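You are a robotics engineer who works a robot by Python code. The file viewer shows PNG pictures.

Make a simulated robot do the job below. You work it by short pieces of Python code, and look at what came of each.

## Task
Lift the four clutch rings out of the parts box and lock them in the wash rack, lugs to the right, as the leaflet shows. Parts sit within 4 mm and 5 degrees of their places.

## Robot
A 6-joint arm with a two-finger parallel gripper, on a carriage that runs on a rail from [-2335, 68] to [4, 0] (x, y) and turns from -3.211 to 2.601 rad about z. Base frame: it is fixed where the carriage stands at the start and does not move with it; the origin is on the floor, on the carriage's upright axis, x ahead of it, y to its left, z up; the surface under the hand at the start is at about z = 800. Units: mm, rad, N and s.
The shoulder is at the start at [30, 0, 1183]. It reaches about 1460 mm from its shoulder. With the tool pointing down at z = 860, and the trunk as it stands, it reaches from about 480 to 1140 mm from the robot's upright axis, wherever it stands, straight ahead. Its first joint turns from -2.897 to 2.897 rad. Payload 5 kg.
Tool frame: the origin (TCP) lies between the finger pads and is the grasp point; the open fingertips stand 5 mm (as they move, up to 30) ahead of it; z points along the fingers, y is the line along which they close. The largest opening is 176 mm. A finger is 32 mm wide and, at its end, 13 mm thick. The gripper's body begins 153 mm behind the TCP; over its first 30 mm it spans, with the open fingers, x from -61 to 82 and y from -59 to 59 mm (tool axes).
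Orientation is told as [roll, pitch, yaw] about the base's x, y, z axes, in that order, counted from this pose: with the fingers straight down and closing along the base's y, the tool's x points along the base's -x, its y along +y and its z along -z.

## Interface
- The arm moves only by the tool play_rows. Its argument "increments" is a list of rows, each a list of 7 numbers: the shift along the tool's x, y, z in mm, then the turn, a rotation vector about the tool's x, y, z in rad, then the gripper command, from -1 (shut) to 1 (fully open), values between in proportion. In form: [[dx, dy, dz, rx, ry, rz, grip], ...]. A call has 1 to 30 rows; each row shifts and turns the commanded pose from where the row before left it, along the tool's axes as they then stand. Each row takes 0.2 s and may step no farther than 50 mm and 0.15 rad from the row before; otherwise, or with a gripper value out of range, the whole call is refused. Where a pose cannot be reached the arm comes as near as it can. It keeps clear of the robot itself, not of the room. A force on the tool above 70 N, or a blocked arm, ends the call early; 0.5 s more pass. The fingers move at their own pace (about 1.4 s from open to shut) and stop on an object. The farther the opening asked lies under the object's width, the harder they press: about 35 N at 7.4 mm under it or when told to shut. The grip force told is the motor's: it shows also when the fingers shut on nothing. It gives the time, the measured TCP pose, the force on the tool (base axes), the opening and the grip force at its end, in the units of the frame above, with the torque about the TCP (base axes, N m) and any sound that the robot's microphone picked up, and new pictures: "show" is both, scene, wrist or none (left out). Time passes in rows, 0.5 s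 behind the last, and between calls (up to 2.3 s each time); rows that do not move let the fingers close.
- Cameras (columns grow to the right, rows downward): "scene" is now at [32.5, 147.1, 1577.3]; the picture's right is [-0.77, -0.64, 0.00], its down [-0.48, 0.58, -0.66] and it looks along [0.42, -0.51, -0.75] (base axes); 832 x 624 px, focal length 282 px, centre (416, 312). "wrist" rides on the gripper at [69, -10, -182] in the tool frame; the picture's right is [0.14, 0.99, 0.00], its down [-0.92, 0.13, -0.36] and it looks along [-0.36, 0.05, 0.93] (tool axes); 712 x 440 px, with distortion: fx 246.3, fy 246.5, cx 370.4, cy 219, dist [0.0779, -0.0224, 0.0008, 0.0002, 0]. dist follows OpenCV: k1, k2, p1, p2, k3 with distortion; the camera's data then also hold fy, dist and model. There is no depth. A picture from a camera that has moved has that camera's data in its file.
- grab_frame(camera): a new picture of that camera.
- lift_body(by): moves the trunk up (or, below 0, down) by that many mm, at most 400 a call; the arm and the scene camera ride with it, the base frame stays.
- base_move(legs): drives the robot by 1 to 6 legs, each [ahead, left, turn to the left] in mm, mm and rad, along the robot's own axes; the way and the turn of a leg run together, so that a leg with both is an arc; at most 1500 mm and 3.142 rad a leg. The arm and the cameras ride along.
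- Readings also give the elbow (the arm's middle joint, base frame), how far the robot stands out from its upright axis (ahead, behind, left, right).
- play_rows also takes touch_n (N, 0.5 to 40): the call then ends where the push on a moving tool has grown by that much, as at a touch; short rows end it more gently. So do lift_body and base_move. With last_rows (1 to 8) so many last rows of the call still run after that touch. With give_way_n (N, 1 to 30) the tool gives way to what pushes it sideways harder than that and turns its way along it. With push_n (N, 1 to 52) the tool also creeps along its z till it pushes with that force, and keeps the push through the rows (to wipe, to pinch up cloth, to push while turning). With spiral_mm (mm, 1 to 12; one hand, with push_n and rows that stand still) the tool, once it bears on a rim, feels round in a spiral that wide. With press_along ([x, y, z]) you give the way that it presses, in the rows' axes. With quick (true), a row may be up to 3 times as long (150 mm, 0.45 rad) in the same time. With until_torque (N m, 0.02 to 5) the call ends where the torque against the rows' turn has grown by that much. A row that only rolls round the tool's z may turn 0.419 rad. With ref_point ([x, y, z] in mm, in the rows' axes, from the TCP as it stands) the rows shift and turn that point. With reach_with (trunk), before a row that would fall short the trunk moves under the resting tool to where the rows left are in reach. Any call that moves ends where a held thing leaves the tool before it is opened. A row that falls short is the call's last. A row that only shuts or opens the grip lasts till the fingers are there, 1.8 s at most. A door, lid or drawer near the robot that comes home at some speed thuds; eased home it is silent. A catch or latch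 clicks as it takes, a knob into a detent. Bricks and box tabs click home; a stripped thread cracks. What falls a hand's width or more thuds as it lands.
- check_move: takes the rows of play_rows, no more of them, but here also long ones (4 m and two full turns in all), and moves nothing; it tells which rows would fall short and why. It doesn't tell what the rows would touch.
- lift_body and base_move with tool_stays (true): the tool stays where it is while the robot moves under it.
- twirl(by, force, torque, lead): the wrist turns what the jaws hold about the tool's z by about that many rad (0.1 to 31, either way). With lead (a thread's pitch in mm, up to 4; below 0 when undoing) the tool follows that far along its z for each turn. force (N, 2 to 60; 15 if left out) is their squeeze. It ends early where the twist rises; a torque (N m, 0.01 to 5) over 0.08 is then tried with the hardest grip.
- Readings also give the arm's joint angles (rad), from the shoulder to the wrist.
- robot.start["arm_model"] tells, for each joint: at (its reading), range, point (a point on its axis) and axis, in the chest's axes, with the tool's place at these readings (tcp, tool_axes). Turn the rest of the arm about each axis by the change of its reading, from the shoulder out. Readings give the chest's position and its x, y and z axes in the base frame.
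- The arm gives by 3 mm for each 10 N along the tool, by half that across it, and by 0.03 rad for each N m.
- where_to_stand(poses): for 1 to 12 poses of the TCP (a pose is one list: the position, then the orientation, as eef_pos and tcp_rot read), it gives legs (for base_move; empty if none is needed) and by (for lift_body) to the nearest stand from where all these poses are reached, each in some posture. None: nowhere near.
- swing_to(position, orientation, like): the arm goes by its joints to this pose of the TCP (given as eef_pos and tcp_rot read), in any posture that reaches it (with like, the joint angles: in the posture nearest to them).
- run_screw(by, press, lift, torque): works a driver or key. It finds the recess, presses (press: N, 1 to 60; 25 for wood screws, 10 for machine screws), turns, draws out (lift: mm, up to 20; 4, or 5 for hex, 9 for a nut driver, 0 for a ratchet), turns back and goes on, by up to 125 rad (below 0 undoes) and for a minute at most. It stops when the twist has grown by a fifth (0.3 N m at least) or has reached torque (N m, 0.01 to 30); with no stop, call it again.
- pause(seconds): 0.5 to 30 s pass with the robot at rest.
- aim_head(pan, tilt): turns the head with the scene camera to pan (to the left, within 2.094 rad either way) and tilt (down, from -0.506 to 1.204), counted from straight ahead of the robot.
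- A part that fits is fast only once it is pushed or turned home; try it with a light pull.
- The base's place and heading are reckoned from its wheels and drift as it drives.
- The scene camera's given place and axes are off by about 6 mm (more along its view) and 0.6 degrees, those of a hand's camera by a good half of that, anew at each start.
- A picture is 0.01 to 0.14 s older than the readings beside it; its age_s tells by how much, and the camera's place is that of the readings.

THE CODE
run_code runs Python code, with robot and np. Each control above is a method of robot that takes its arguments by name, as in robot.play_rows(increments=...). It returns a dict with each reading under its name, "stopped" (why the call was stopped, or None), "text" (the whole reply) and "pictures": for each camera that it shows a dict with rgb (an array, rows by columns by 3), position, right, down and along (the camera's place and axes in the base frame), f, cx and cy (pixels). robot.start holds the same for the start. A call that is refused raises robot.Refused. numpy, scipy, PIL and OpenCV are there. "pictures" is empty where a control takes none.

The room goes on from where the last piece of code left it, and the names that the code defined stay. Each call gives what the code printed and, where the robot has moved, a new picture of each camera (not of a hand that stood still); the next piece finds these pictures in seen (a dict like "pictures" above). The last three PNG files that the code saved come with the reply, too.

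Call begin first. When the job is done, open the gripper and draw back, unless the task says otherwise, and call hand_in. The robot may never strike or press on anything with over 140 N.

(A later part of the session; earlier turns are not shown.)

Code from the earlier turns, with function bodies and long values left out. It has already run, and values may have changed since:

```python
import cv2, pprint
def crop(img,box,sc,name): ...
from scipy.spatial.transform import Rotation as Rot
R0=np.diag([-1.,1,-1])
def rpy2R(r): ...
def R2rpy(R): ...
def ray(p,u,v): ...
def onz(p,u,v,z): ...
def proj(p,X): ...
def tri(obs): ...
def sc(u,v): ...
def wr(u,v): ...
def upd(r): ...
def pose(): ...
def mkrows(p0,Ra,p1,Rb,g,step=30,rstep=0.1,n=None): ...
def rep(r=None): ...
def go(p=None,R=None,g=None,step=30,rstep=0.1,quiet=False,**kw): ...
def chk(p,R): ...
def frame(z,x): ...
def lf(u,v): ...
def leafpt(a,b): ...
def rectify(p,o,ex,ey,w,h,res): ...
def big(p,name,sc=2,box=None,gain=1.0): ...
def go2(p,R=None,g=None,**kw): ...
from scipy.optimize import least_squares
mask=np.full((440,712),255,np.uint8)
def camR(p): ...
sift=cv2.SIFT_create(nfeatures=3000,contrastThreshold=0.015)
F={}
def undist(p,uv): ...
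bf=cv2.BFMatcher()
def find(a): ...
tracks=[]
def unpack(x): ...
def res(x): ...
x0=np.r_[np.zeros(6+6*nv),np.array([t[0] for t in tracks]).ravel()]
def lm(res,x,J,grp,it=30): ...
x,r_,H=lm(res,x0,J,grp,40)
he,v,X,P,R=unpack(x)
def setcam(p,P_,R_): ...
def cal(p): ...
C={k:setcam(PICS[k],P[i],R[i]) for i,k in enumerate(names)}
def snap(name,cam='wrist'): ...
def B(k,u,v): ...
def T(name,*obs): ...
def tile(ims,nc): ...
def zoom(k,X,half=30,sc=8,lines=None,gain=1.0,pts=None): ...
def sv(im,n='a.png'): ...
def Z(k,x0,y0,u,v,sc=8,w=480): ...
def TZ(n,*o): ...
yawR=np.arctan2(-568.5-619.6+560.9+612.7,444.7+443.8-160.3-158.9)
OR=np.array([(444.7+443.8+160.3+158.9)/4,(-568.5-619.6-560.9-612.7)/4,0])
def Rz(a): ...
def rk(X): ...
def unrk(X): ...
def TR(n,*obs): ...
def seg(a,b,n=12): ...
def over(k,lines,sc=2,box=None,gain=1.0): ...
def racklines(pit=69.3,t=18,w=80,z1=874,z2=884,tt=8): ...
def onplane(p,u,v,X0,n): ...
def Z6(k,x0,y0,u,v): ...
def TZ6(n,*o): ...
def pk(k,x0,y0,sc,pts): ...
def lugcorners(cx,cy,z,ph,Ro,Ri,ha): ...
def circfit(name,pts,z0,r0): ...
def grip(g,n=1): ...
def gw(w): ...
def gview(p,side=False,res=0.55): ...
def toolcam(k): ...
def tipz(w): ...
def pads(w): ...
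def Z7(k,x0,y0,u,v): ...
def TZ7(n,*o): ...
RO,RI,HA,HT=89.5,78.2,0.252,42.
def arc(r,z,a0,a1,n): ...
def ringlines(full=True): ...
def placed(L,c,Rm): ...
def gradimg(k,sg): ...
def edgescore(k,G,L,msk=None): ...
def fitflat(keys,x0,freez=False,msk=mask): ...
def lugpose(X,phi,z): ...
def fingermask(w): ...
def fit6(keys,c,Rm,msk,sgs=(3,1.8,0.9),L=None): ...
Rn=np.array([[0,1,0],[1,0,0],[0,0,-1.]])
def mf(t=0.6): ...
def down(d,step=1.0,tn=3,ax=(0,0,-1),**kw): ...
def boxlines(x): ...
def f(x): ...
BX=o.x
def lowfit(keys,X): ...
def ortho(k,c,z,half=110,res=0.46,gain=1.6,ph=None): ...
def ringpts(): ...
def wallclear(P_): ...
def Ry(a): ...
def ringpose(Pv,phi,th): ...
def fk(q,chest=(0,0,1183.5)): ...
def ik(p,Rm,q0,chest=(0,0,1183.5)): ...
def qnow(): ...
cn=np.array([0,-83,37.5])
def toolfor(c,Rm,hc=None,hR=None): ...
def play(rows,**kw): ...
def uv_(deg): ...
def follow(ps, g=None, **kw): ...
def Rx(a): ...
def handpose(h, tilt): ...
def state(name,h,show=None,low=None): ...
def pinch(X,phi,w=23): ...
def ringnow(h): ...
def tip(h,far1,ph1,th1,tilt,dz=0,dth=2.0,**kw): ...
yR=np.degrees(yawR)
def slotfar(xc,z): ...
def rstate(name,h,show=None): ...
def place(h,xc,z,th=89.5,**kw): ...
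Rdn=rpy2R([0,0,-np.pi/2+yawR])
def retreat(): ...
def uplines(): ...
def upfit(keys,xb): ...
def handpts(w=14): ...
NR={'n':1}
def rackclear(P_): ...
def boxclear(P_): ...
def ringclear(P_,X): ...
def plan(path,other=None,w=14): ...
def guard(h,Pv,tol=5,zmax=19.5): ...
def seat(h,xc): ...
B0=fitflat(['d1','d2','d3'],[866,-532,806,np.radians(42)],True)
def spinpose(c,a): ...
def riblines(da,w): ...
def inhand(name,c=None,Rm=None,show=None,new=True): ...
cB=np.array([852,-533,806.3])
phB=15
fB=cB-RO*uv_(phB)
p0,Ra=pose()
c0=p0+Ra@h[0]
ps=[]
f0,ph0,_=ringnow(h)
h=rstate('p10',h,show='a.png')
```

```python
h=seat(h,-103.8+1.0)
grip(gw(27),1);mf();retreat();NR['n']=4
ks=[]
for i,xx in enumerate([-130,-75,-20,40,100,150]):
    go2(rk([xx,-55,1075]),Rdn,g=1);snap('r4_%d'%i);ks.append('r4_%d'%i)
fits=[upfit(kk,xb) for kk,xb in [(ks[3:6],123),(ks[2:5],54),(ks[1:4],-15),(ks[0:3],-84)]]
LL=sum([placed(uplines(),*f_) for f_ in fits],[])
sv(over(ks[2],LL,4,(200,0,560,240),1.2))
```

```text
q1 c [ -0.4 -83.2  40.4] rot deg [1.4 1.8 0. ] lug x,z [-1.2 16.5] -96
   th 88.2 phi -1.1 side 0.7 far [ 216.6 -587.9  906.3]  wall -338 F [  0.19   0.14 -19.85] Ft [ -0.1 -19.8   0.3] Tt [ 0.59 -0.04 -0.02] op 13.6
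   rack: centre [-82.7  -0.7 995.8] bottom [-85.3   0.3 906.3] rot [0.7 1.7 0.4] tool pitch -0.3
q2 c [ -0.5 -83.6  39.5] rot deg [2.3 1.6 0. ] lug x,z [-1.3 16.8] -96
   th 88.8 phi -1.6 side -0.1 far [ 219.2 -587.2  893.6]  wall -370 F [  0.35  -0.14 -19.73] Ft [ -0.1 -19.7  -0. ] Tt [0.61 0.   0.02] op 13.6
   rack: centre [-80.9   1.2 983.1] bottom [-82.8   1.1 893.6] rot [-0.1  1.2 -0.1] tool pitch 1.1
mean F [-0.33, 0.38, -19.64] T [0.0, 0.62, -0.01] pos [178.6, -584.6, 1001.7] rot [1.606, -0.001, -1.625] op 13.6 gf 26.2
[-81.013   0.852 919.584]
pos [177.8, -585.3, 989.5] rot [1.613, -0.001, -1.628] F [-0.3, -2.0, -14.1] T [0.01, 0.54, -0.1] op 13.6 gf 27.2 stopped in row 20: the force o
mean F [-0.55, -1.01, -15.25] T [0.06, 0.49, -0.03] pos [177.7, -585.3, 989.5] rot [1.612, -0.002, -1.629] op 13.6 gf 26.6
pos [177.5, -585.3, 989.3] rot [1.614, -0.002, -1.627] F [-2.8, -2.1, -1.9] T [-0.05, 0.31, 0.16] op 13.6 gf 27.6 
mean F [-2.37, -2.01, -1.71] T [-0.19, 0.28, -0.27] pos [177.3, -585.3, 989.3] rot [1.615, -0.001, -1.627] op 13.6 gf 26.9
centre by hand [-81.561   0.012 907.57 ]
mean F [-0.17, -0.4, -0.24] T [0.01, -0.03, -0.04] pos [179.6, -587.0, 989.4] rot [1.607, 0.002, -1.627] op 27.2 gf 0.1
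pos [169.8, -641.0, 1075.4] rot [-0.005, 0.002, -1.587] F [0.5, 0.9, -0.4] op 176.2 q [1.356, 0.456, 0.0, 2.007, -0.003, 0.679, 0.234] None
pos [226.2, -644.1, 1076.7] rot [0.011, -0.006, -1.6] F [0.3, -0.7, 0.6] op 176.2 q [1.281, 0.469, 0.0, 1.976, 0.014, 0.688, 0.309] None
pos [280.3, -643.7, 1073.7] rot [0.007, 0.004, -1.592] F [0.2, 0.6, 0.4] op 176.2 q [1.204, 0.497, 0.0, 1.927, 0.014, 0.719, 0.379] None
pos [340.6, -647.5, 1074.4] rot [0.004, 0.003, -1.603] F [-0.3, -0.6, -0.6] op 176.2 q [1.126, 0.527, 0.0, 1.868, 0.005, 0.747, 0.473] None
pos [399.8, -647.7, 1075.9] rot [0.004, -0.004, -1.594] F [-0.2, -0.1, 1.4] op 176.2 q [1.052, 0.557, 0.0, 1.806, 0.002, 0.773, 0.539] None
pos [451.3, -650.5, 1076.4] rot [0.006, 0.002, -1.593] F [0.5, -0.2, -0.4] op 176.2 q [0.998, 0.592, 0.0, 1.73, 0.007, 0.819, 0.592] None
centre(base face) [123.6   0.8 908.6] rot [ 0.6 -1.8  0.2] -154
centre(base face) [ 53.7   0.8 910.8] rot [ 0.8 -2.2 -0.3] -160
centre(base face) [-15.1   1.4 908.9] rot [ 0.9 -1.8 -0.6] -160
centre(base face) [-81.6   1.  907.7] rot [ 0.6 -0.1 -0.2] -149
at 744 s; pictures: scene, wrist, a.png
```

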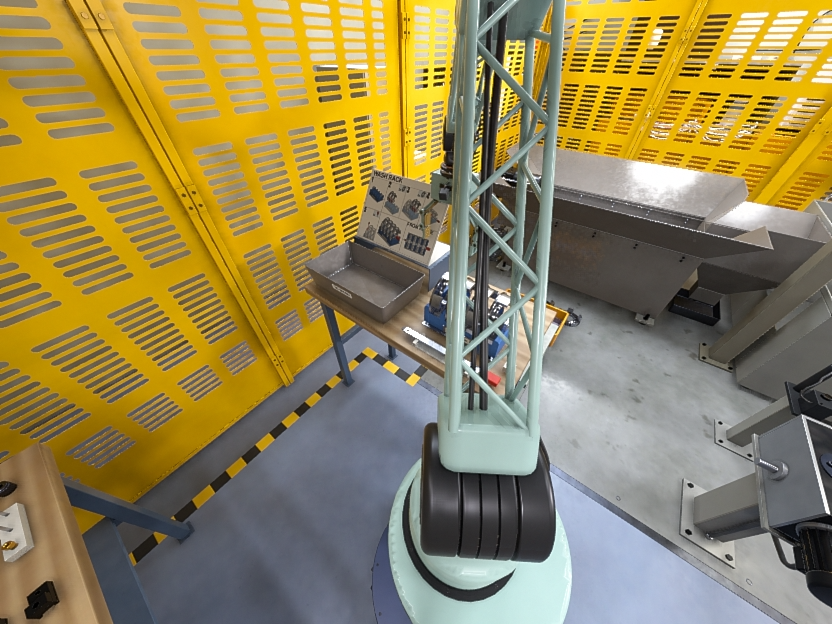

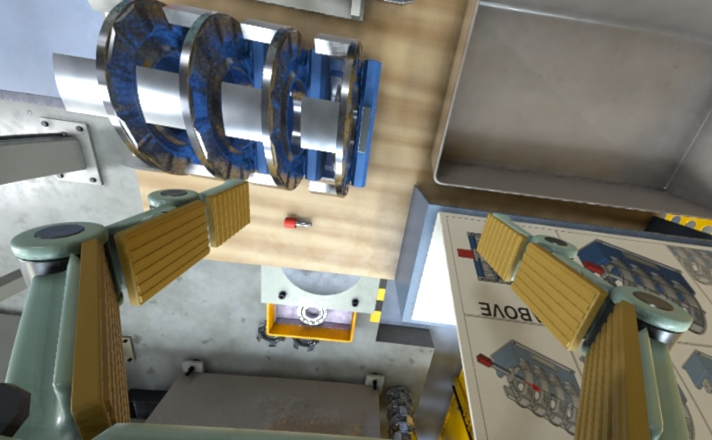

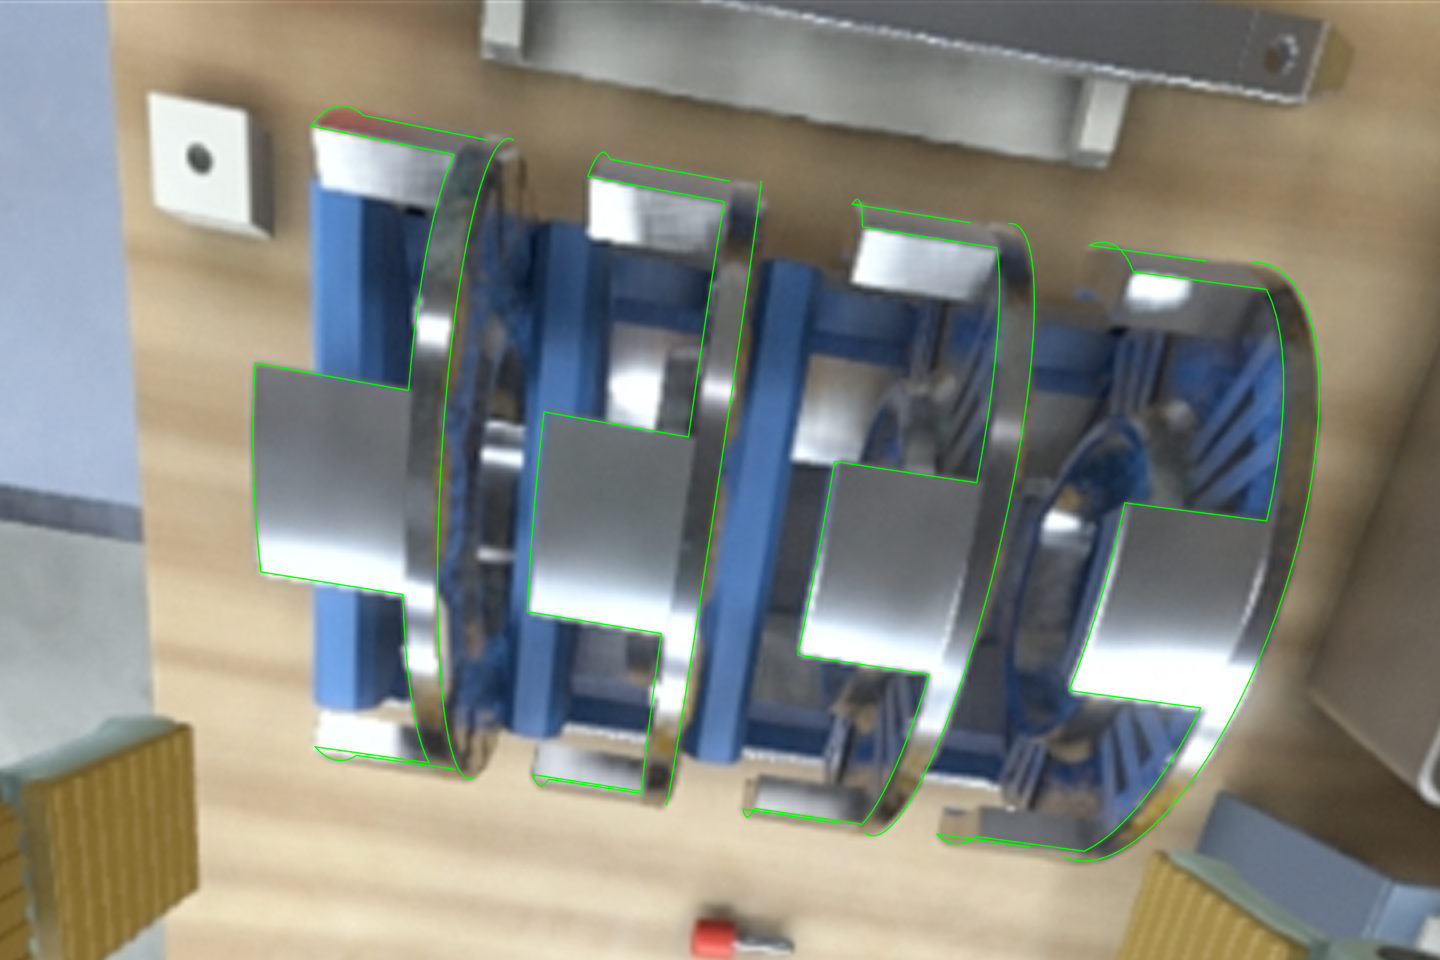

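```python
go([400,-480,1075],Rdn,quiet=True)
go2([440,-450,930],Rdn,g=gw(60));grip(gw(60));snap('bar1')
go2([500,-440,900],Rdn);snap('bar2')
go([400,-450,1040],Rdn,quiet=True)
go2([230,-470,1040],Rdn,g=1);grip(1);snap('bar3')
go2([150,-500,1040],Rdn);snap('bar4')
r=robot.where_to_stand(poses=[[125,-408,855,0,0,0],[125,-408,950,0,0,0],[-230,-577,930,0,0,0],[130,-586,930,0,0,0]]);print(r['text'])
sv(tile([zoom('bar1',[465,-424,826],45,8),zoom('bar2',[465,-424,826],45,8)],2),'a.png')
sv(tile([zoom('bar3',[130,-408,830],45,8),zoom('bar4',[130,-408,830],45,8)],2),'b.png')
```

```text
pos [438.3, -451.2, 930.9] rot [0.006, 0.005, -1.601] F [-0.2, -0.4, 0.3] op 60.0 q [0.838, 0.607, 0.0, 2.192, 0.026, 0.342, 0.737] None
pos [500.6, -438.6, 899.1] rot [-0.002, 0.001, -1.591] F [-4.3, -0.9, 0.5] op 61.1 q [0.75, 0.679, 0.0, 2.119, 0.002, 0.346, 0.838] None
pos [231.1, -467.1, 1040.7] rot [-0.002, 0.003, -1.594] F [0.7, 0.7, -0.1] op 176.1 q [1.166, 0.351, 0.0, 2.342, -0.005, 0.454, 0.433] None
pos [150.2, -500.1, 1042.1] rot [-0.005, -0.009, -1.603] F [0.8, 0.0, -0.1] op 176.1 q [1.33, 0.353, 0.0, 2.337, -0.016, 0.447, 0.286] None
legs: [[-74.9, 2.2, 0.0]]
by: 0.0
at 756 s; pictures: scene, wrist, a.png, b.png
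```

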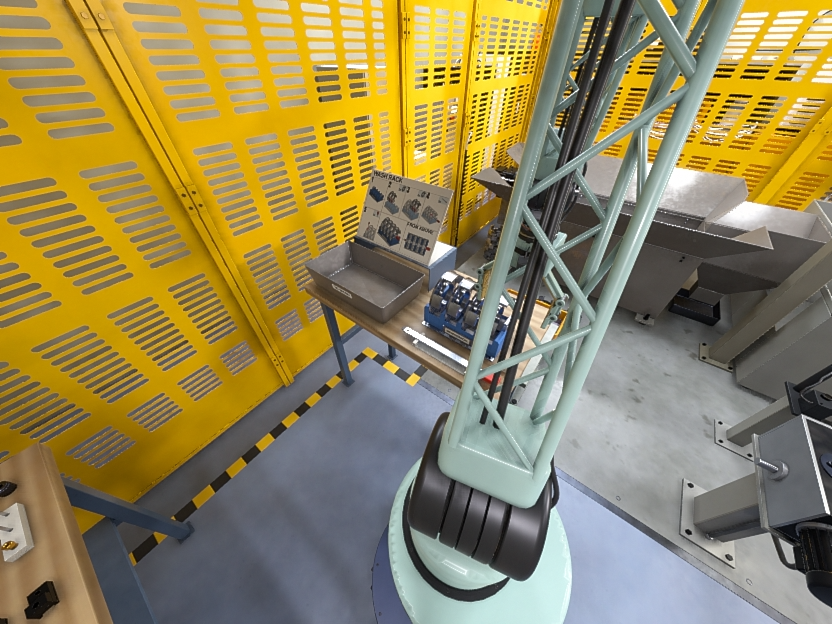

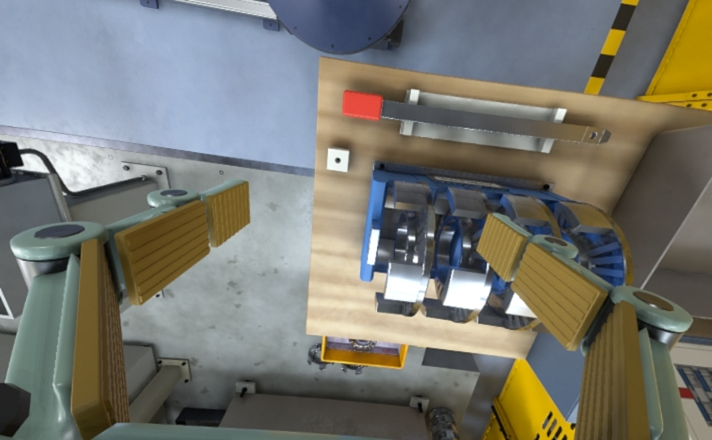

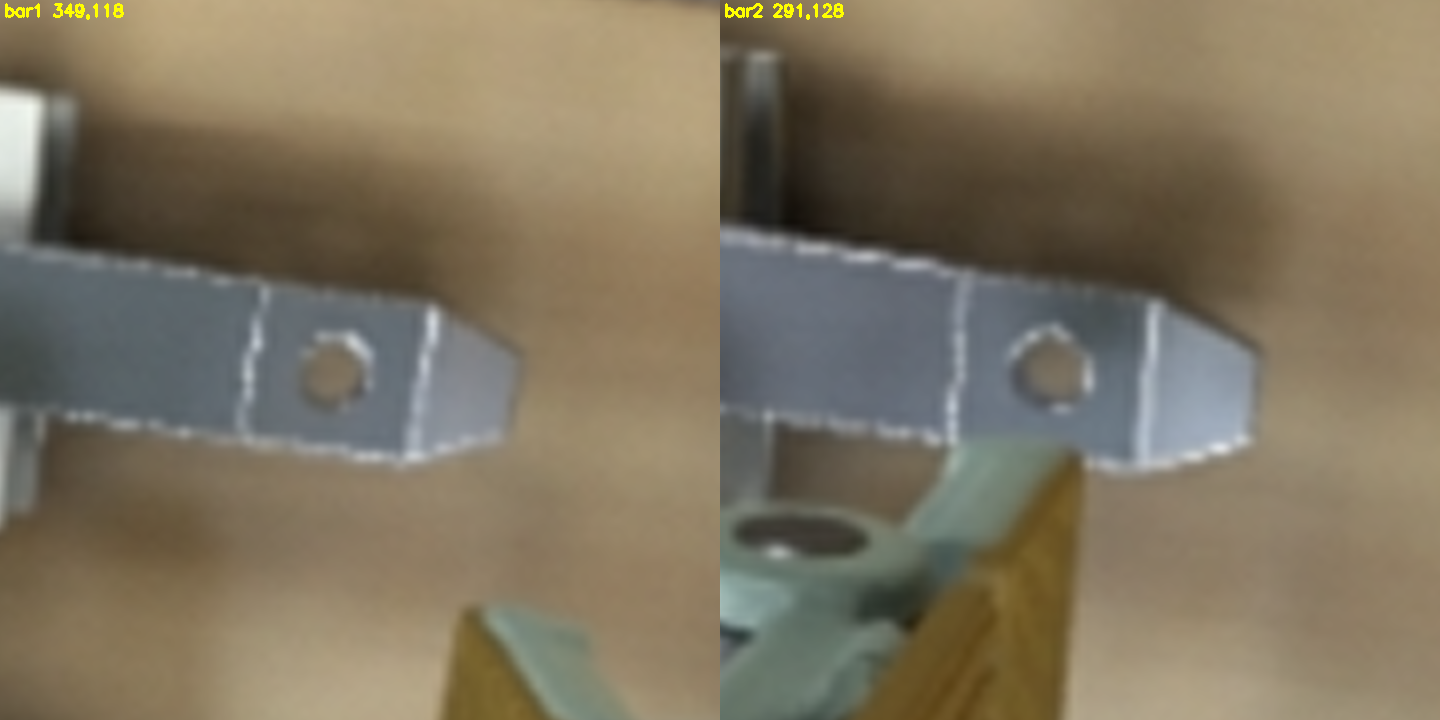

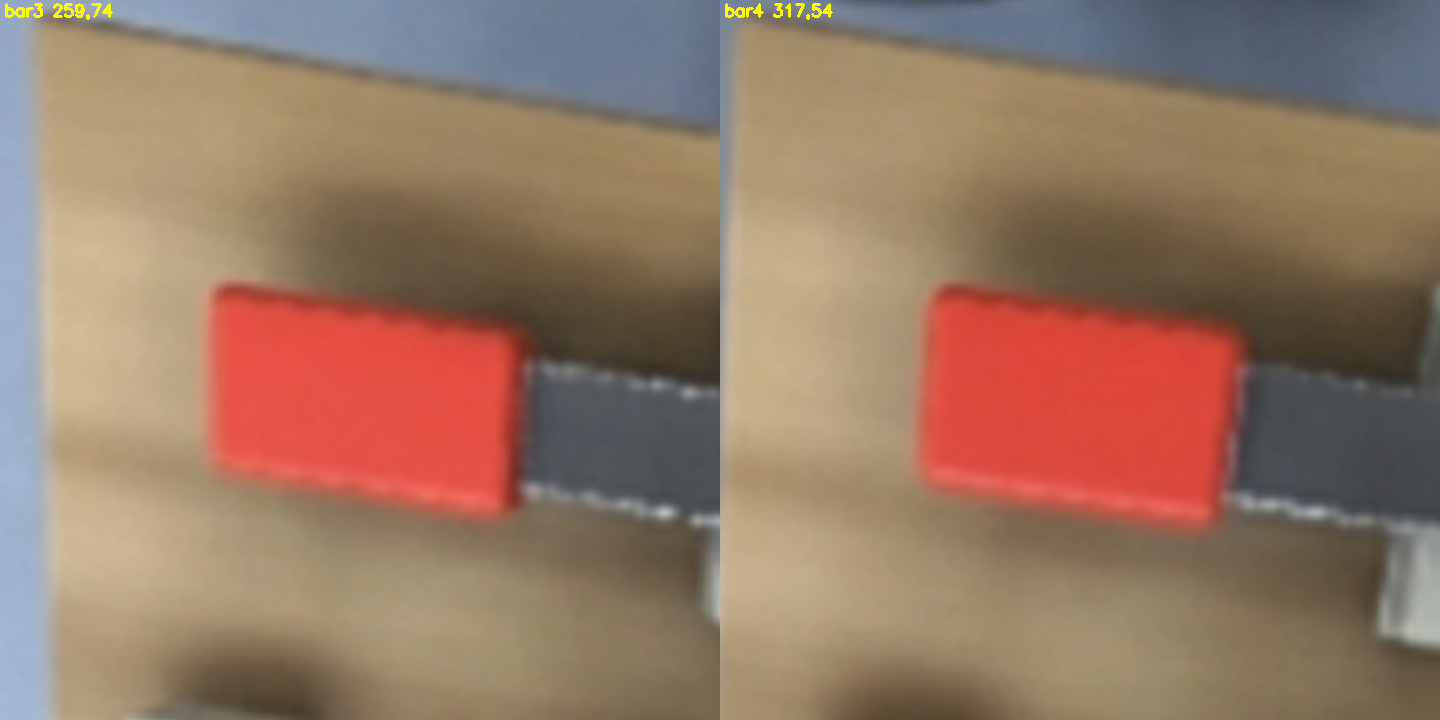

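```python
def Z8(k,x0,y0,u,v): return Z(k,x0,y0,u,v,8,720)
b1=('bar1',349,118);b2=('bar2',291,128);b3=('bar3',259,74);b4=('bar4',317,54)
def TT(n,*o):
    X,e=tri(list(o));print(n,X.round(1),np.abs(e).max());return X
hole=TT('hole',Z8(*b1,335,372),Z8(*b2,1051,369),B('box2',439,59),B('box3',291,190),B('rack5',457,70),B('rack3',1035,231))
for z in (826,827.5):
    print(z,[onz(*Z8(*b1,u,v),z).round(1) for u,v in [(265,284),(243,438),(435,303),(408,463),(522,355),(506,440),(298,367),(374,377),(0,245),(0,408)]])
TT('h1',Z8(*b3,215,290),Z8(*b4,935,290),B('rack3',435,87),B('over1',267,85))
TT('h2',Z8(*b3,210,468),Z8(*b4,920,487),B('rack3',436,147),B('over1',270,123))
TT('h3',Z8(*b3,503,518),Z8(*b4,1212,526),B('rack3',532,167),B('over1',335,137))
TT('blade a',Z8(*b3,528,364),Z8(*b4,1244,366),B('rack3',542,117),B('over1',341,105))
TT('blade b',Z8(*b3,522,487),Z8(*b4,1228,499),B('rack3',541,162),B('over1',344,135))
sv(tile([zoom(k,[125,-408,828],30,8) for k in ['rack5','rack12','start','over1','rack1','rack4']],3),'a.png')
sv(over('bar1',boxlines(BX),2),'b.png');sv(over('bar3',boxlines(BX),2),'c.png')
```

```text
hole [ 462.1 -425.   826.9] 0.8
826 [array([ 450.6, -415. ,  826. ]), array([ 450.1, -436.1,  826. ]), array([ 474.1, -415.1,  826. ]), array([ 473.8, -437.2,  826. ]), array([ 487.2, -420.8,  826. ]), array([ 487. , -432.6,  826. ]), array([ 456.6, -425.6,  826. ]), array([ 467.3, -425.8,  826. ]), array([ 414.3, -413.8,  826. ]), array([ 415.9, -435.5,  826. ])]
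827.5 [array([ 450.5, -414.9,  827.5]), array([ 450. , -435.8,  827.5]), array([ 473.9, -415. ,  827.5]), array([ 473.6, -436.9,  827.5]), array([ 486.9, -420.6,  827.5]), array([ 486.7, -432.4,  827.5]), array([ 456.4, -425.4,  827.5]), array([ 467.1, -425.6,  827.5]), array([ 414.4, -413.6,  827.5]), array([ 416. , -435.2,  827.5])]
h1 [ 104.6 -400.7  828.4] 0.9
h2 [ 104.2 -430.   832.2] 0.6
h3 [ 156.6 -431.5  833.3] 0.4
blade a [ 159.2 -405.5  824.3] 0.5
blade b [ 158.7 -427.2  825.3] 0.7
at 756 s; pictures: a.png, b.png, c.png
```

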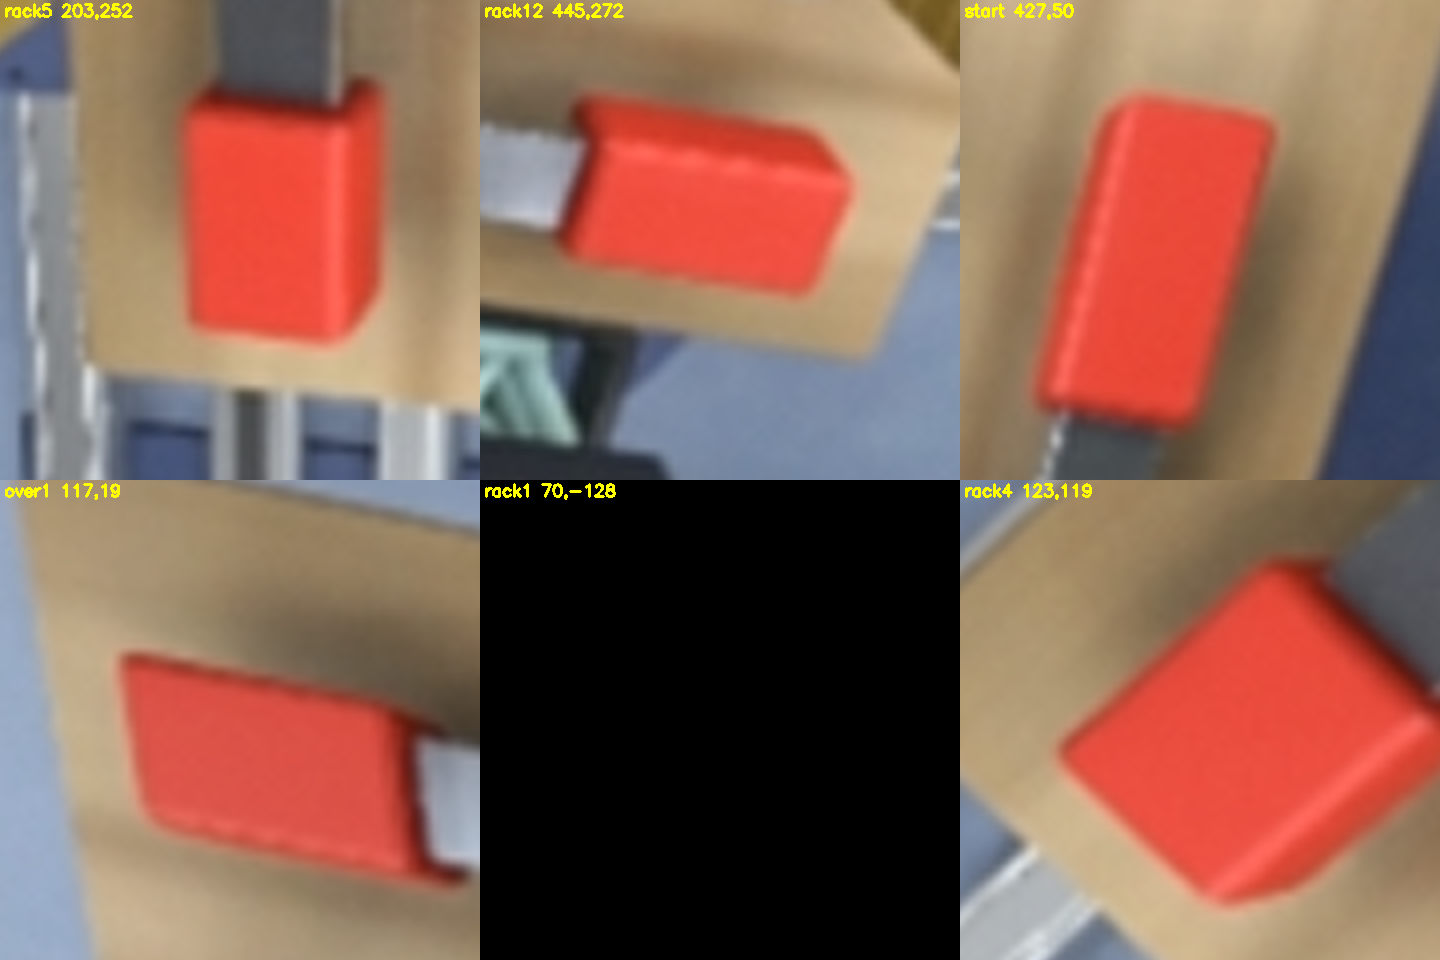

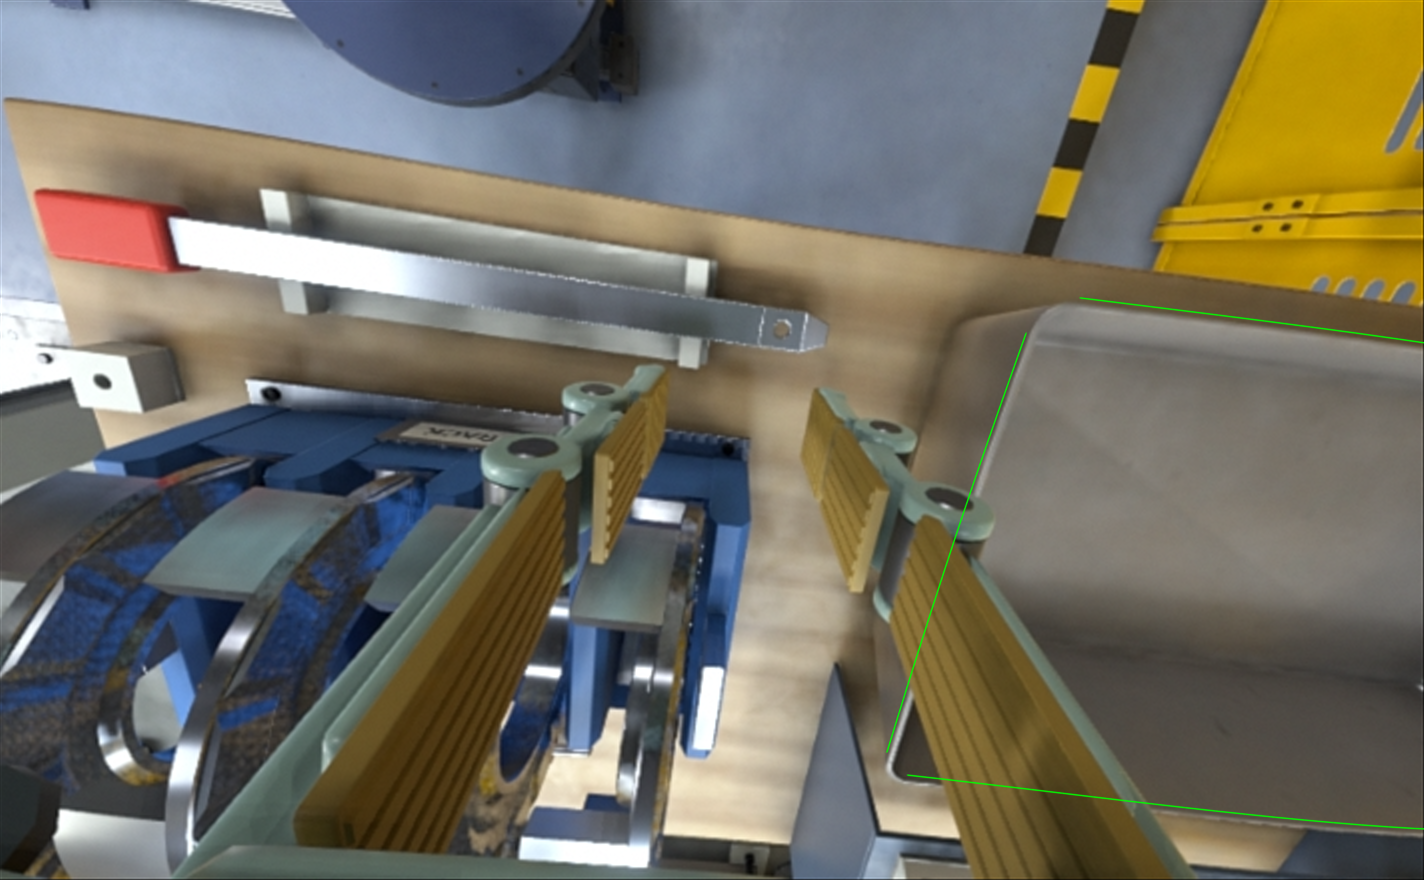

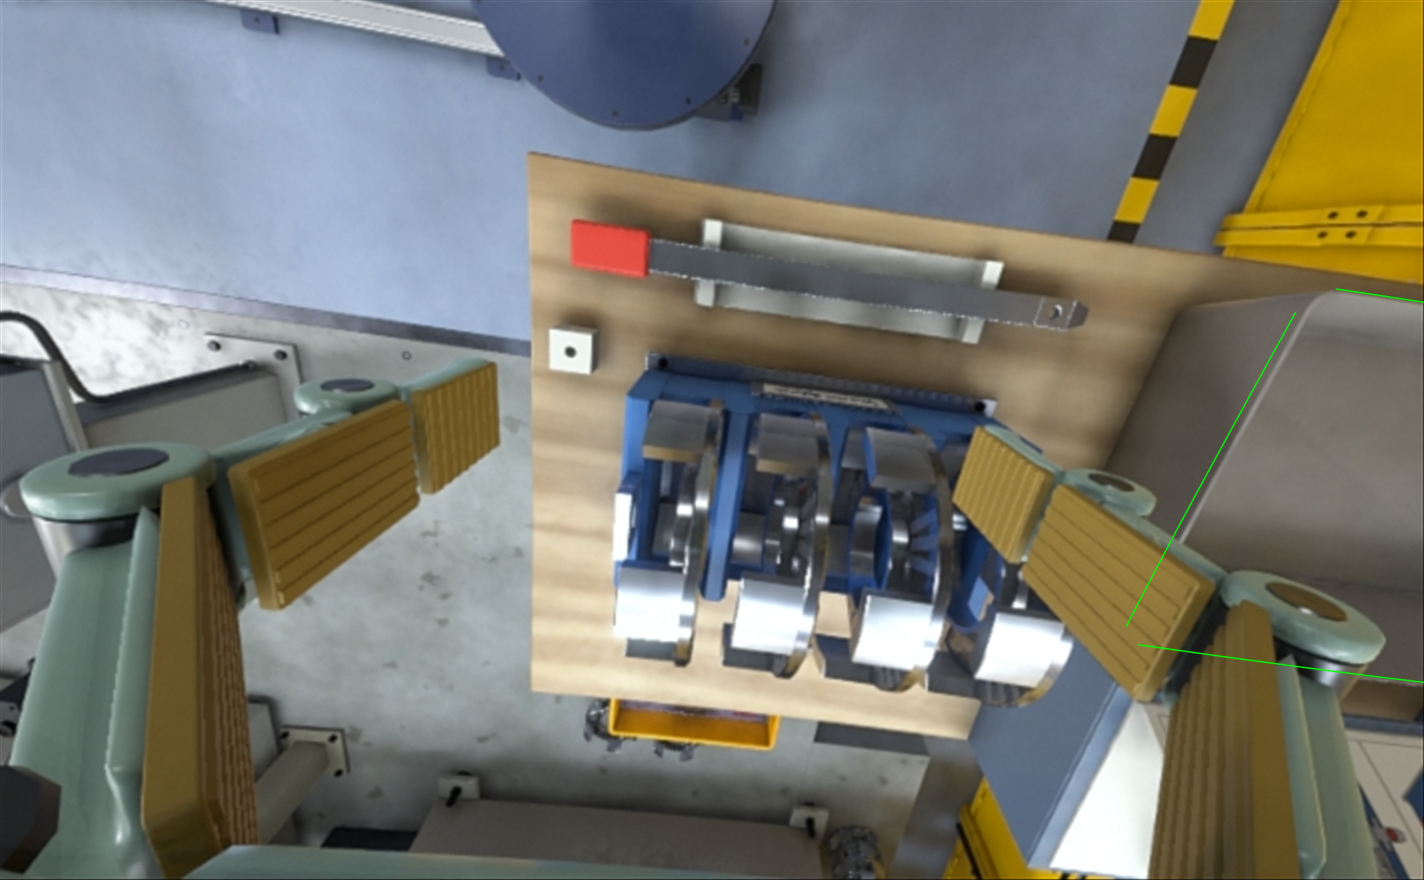

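```python
go([170,-520,1100],Rdn,quiet=True)
r=upd(robot.base_move(legs=[[-160,4.65,0]]));print(r['text'])
robot.aim_head(pan=-1.0,tilt=0.8)
go2([150,-500,1040],Rdn);snap('m1')
go2([230,-470,1040],Rdn);snap('m2')
go2([60,-560,1000],Rdn);snap('m3')
Rb=rpy2R([0,0,yawR])
go2([20,-590,960],Rb);snap('m4')
go2([80,-450,960],Rb);snap('m5')
def postlines():
    L=[]
    for s_ in(-1,1):
        for xx in (133.5,142.5): L.append(rk([[s_*xx,-25.6,889],[s_*xx,-25.6,924.3],[s_*xx,25.6,924.3],[s_*xx,25.6,889]]))
        L.append(rk([[s_*142.5,y,z] for y,z in [(-11.5,905.5),(-11.5,913.5),(11.5,913.5),(11.5,905.5),(-11.5,905.5)]]))
    return L
sv(over('m4',postlines()+racklines(69.2,21.2,80,879,889,13)[:6],4,(200,150,520,400)),'a.png')
```

```text
t: 758.4
eef_pos: [12.1, -514.4, 1098.6]
tcp_rot: [-0.002, 0.004, -1.587]
wrist_force: [0.8, 0.1, -0.1]
ft_torque: [0.06, -0.04, 0.01]
opening: 176.1
gripper_force: 0.0
joint angles: [1.306, 0.297, 0.0, 2.232, -0.005, 0.616, 0.293]
elbow: [-68.7, -219.0, 1789.0]
trunk travel left (down, up): [-150.0, 200.0]
robot x, y, heading: [-159.6, 2.9, 0.0]
stands out: [399.0, 2409.0, 337.0, 588.0]
chest position: [-161.0, 4.0, 1183.1]
chest axes: [[1.0, 0.004, 0.0001], [-0.004, 1.0, 0.0002], [-0.0001, -0.0002, 1.0]]
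head pan, tilt: [-0.949, 0.75]
pos [148.5, -500.8, 1041.2] rot [0.01, -0.004, -1.593] F [0.5, -0.5, -0.8] op 176.1 q [1.073, 0.414, 0.0, 2.21, 0.017, 0.511, 0.508] None
pos [231.4, -470.2, 1039.3] rot [-0.001, 0.005, -1.598] F [-0.4, 0.2, -0.7] op 176.1 q [0.923, 0.438, 0.0, 2.159, 0.007, 0.546, 0.672] None
pos [59.7, -560.9, 1000.3] rot [-0.007, -0.006, -1.595] F [0.0, -0.5, -0.7] op 176.1 q [1.243, 0.49, 0.0, 2.192, -0.021, 0.456, 0.375] None
pos [20.3, -589.4, 960.7] rot [-0.001, -0.002, -0.026] F [0.2, 0.3, 0.3] op 176.1 q [1.326, 0.565, 0.0, 2.169, 0.005, 0.407, -1.3] None
pos [79.5, -450.2, 960.1] rot [0.01, -0.004, -0.027] F [0.7, -0.4, 0.8] op 176.1 q [1.143, 0.485, 0.0, 2.403, 0.028, 0.264, -1.141] None
at 773 s; pictures: scene, wrist, a.png
```

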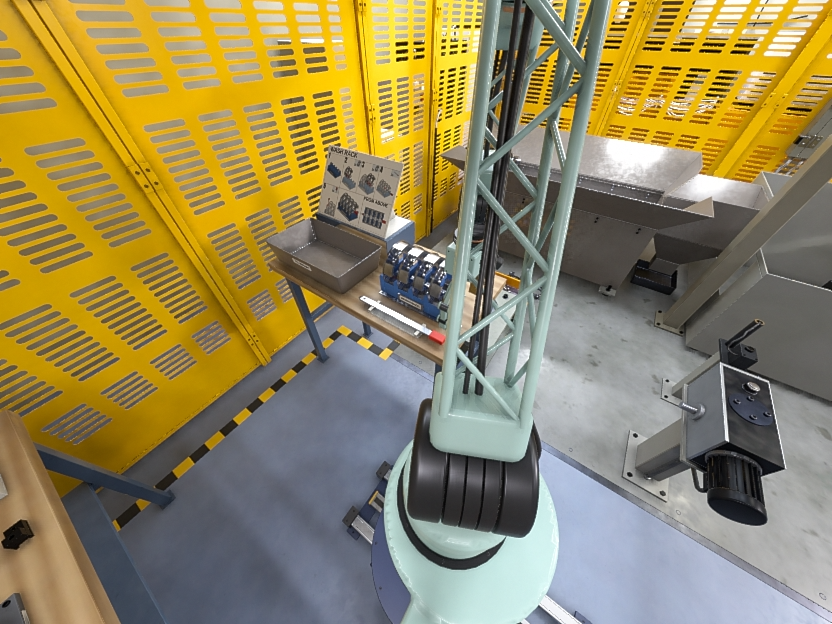

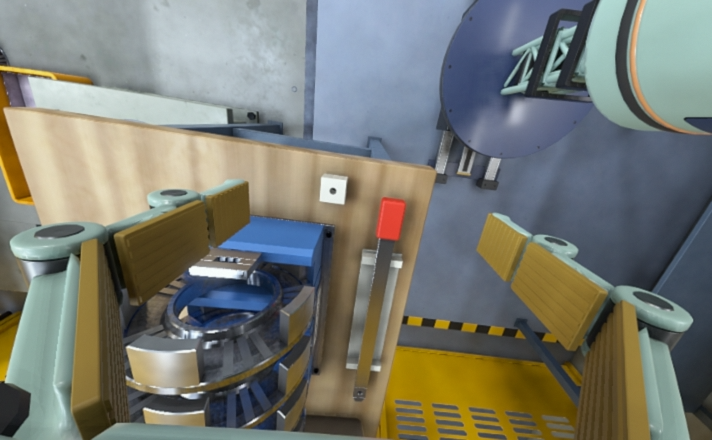

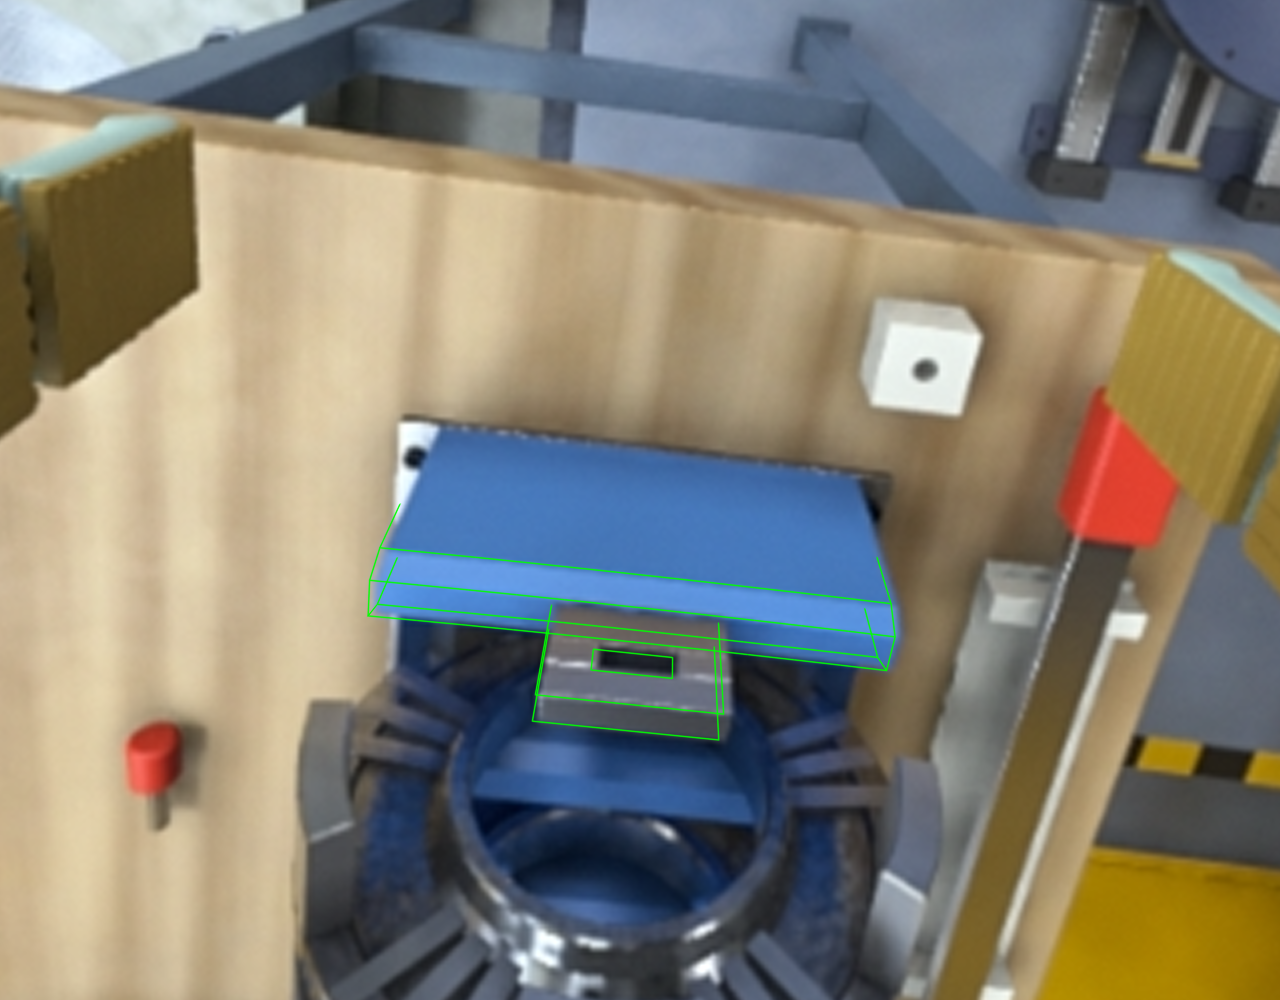

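```python
_,_,XB,_,_=unpack(x) if len(x)==len(x0) else (0,0,X,0,0)
D=[];DX=[]
for j,t_ in enumerate(tracks):
    for k,uv in t_[1]:
        i=np.argmin(np.linalg.norm(F[k][0]-uv,axis=1));D.append(F[k][2][i]);DX.append(j)
D=np.array(D);DX=np.array(DX);print(XB.shape)
def register(keys):
    obs=[]
    for n_,k in enumerate(keys):
        kp,de=sift.detectAndCompute(cv2.cvtColor(C[k]['rgb'],cv2.COLOR_RGB2GRAY),mask)
        de=np.sqrt(de/de.sum(1,keepdims=True)).astype(np.float32);uv=np.array([q.pt for q in kp])-0.25
        for m in bf.match(de,D):
            Xp=XB[DX[m.trainIdx]]
            if m.distance<0.38 and (Xp-C[k]['position'])@C[k]['along']>80 and np.linalg.norm(proj(C[k],Xp)[0]-uv[m.queryIdx])<6 and not (Xp[2]<780 and Xp[1]>-380 and Xp[0]<400): obs.append((n_,Xp,uv[m.queryIdx]))
    print([sum(o[0]==i for o in obs) for i in range(len(keys))])
    def f(x):
        e=[];v=x[4:].reshape(-1,6)
        for i,k in enumerate(keys):
            oo=[o for o in obs if o[0]==i]
            if not oo: continue
            Xs=(np.array([o[1] for o in oo])-OR)@Rz(x[3]/1000).T+OR+x[:3]
            p=setcam(C[k],C[k]['position']+v[i,:3],Rot.from_rotvec(v[i,3:]/1000).as_matrix()@camR(C[k]))
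            d=(proj(p,Xs)-[o[2] for o in oo])/0.35;n_=np.linalg.norm(d,axis=1,keepdims=True)+1e-9
            e+=list((d*np.sqrt(2*np.log1p(n_**2/2))/n_).ravel())
        return np.r_[e,(v/[.6,.6,.6,1.1,1.1,1.1]).ravel()]
    o=least_squares(f,np.zeros(4+6*len(keys)));print('shift',o.x[:4],'sd',np.sqrt(np.diag(np.linalg.inv(o.jac.T@o.jac))[:4]));return o.x[:4]
register(['bar3','bar4','r4_0','r4_1','r4_2'])
SH=register(['m1','m2','m3','m4','m5'])
```

```text
(899, 3)
[82, 85, 108, 135, 134]
shift [-0.622  0.263  0.257  0.092] sd [0.301 0.293 0.308 0.5  ]
[95, 91, 91, 10, 3]
shift [0.7   0.739 0.363 1.01 ] sd [0.38  0.359 0.407 0.564]
at 773 s; pictures: none, as the robot has not moved
```

```python
go([60,-520,1060],Rdn,quiet=True)
r=upd(robot.base_move(legs=[[-120,3.5,0]]));print(r['robot x, y, heading'],r['chest position'],r['chest axes'])
robot.aim_head(pan=-0.9,tilt=0.75)
go2([60,-560,1040],Rdn);snap('n1')
go2([150,-500,1040],Rdn);snap('n2')
go2([230,-470,1040],Rdn);snap('n3')
go2([170,-640,1075],Rdn);snap('n4')
go2([30,-600,1060],Rdn);snap('n5')
def Rlean(yaw,deg): return Rz(yaw)@Ry(-np.radians(deg))@R0
print(Rlean(0,20)[:,2])
go2([70,-585,940],Rlean(yawR,55));snap('n6')
go2([90,-585,905],Rlean(yawR,62));snap('n7')
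SH=register(['n1','n2','n3','n4','n5'])
sv(tile([zoom(k,rk([-142.5,0,909.5]),45,8,postlines(),1.3) for k in ['n6','n7']],2))
```

```text
[-280.2, 7.3, 0.006] [-278.2, 8.2, 1183.2] [[1.0, 0.0061, 0.0001], [-0.0061, 1.0, 0.0002], [-0.0001, -0.0002, 1.0]]
pos [58.7, -561.9, 1039.2] rot [0.001, -0.008, -1.599] F [-0.6, -0.1, 1.0] op 176.1 q [1.079, 0.487, 0.0, 2.058, -0.002, 0.59, 0.529] None
pos [149.4, -500.2, 1040.4] rot [0.005, 0.009, -1.603] F [-0.2, 0.6, 0.1] op 176.1 q [0.915, 0.489, 0.0, 2.053, 0.016, 0.604, 0.681] None
pos [229.5, -469.2, 1039.0] rot [0.005, 0.004, -1.597] F [0.3, 0.2, 0.0] op 176.1 q [0.794, 0.518, 0.0, 1.988, 0.012, 0.634, 0.799] None
pos [169.9, -639.3, 1075.6] rot [0.002, -0.005, -1.595] F [0.7, -0.4, -0.8] op 176.1 q [0.998, 0.588, 0.0, 1.738, -0.003, 0.812, 0.606] None
pos [29.5, -600.4, 1059.0] rot [-0.004, 0.009, -1.592] F [-0.7, 1.4, 0.6] op 176.1 q [1.147, 0.49, 0.0, 1.986, 0.0, 0.674, 0.454] None
[ 0.342  0.    -0.94 ]
   >> ['out of reach, approached as far as the arm can: row 1 (row 1: joint 6 at its end (1 is at the shoulder); short by 6.0 mm and 0.017 rad)']
Traceback (most recent call last):
  File "code82", line 12, in <module>
    go2([70,-585,940],Rlean(yawR,55));snap('n6')
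    ~~~^^^^^^^^^^^^^^^^^^^^^^^^^^^^^^
  File "code7", line 10, in go2
    if not ST['r']['stopped']: go(p,R,g,quiet=True)
                               ~~^^^^^^^^^^^^^^^^^^
  File "code3", line 32, in go
    r=play(mkrows(p0,Ra,p,R,g,step,rstep),**kw)
  File "code44", line 9, in play
    if 'out of reach' in r['text']: raise RuntimeError('out of reach')
                                    ^^^^^^^^^^^^^^^^^^^^^^^^^^^^^^^^^^
RuntimeError: out of reach
at 794 s; pictures: scene, wrist
```

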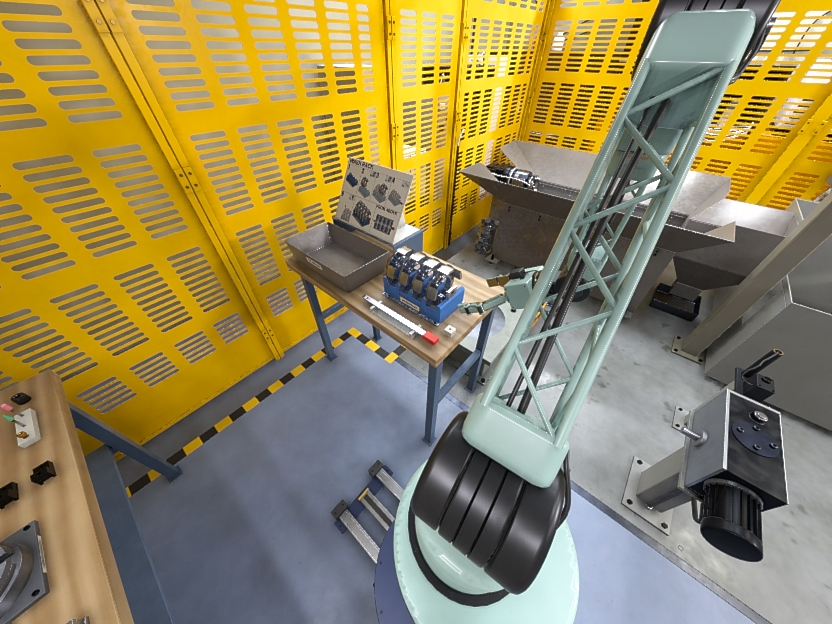

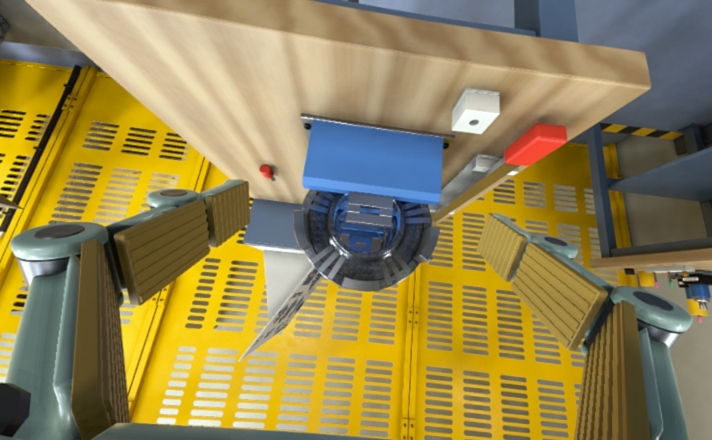

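```python
rep();snap('n6')
SH=register(['n1','n2','n3','n4','n5'])
CH=(-278.2,8.2,1183.2)
q=np.array([1.1,0.6,2.2,0,0.4,-1.1])
for ln in (15,20):
  for p in ([130,-416,838],[130,-416,950],[-60,-420,950],[-210,-450,950],[-210,-578,922],[-50,-582,922],[130,-586,922]):
    q=ik(np.array(p,float),Rlean(yawR,ln),q,CH);print(ln,p,q.round(2))
sv(tile([zoom(k,rk([-142.5,0,909.5]),45,10,postlines(),1.3) for k in ['n6']],1))
```

```text
t 793.8 pos [67.6, -587.3, 943.3] rot [0.008, -0.947, -0.034] F [0.4, -0.7, -0.2] T [0.01, 0.0, -0.01] op 176.1 gf 0.1 q [1.497, 0.805, 0.0, 2.238, 1.604, 0.941, -3.014] stop None
   > out of reach, approached as far as the arm can: row 1 (row 1: joint 6 at its end (1 is at the shoulder); short by 6.0 mm and 0.017 rad)
   > joints allow a turn about the tool's z of: [5.934, 0.0]
[97, 88, 83, 117, 79]
shift [-0.076  1.618  0.707  1.163] sd [0.33  0.316 0.349 0.505]
15 [130, -416, 838] [ 0.97  0.74  2.41 -0.91 -0.27 -0.03]
15 [130, -416, 950] [ 0.97  0.53  2.39 -1.85 -0.22  0.94]
15 [-60, -420, 950] [ 1.34  0.49  2.55 -1.7  -0.25  0.4 ]
15 [-210, -450, 950] [ 1.68  0.5   2.51 -2.1  -0.3   0.46]
15 [-210, -578, 922] [ 1.65  0.62  2.25 -2.39 -0.39  0.8 ]
15 [-50, -582, 922] [ 1.38  0.63  2.22 -2.3  -0.35  0.98]
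15 [130, -586, 922] [ 1.11  0.67  2.08 -2.41 -0.35  1.36]
20 [130, -416, 838] [ 1.01  0.76  2.44 -0.86 -0.38 -0.13]
20 [130, -416, 950] [ 1.01  0.54  2.43 -1.49 -0.29  0.53]
20 [-60, -420, 950] [ 1.4   0.51  2.57 -1.56 -0.34  0.2 ]
20 [-210, -450, 950] [ 1.74  0.52  2.5  -2.01 -0.38  0.32]
20 [-210, -578, 922] [ 1.7   0.64  2.24 -2.25 -0.45  0.62]
20 [-50, -582, 922] [ 1.43  0.64  2.23 -2.09 -0.4   0.74]
20 [130, -586, 922] [ 1.15  0.68  2.11 -2.11 -0.37  1.05]
at 794 s; pictures: a.png
```

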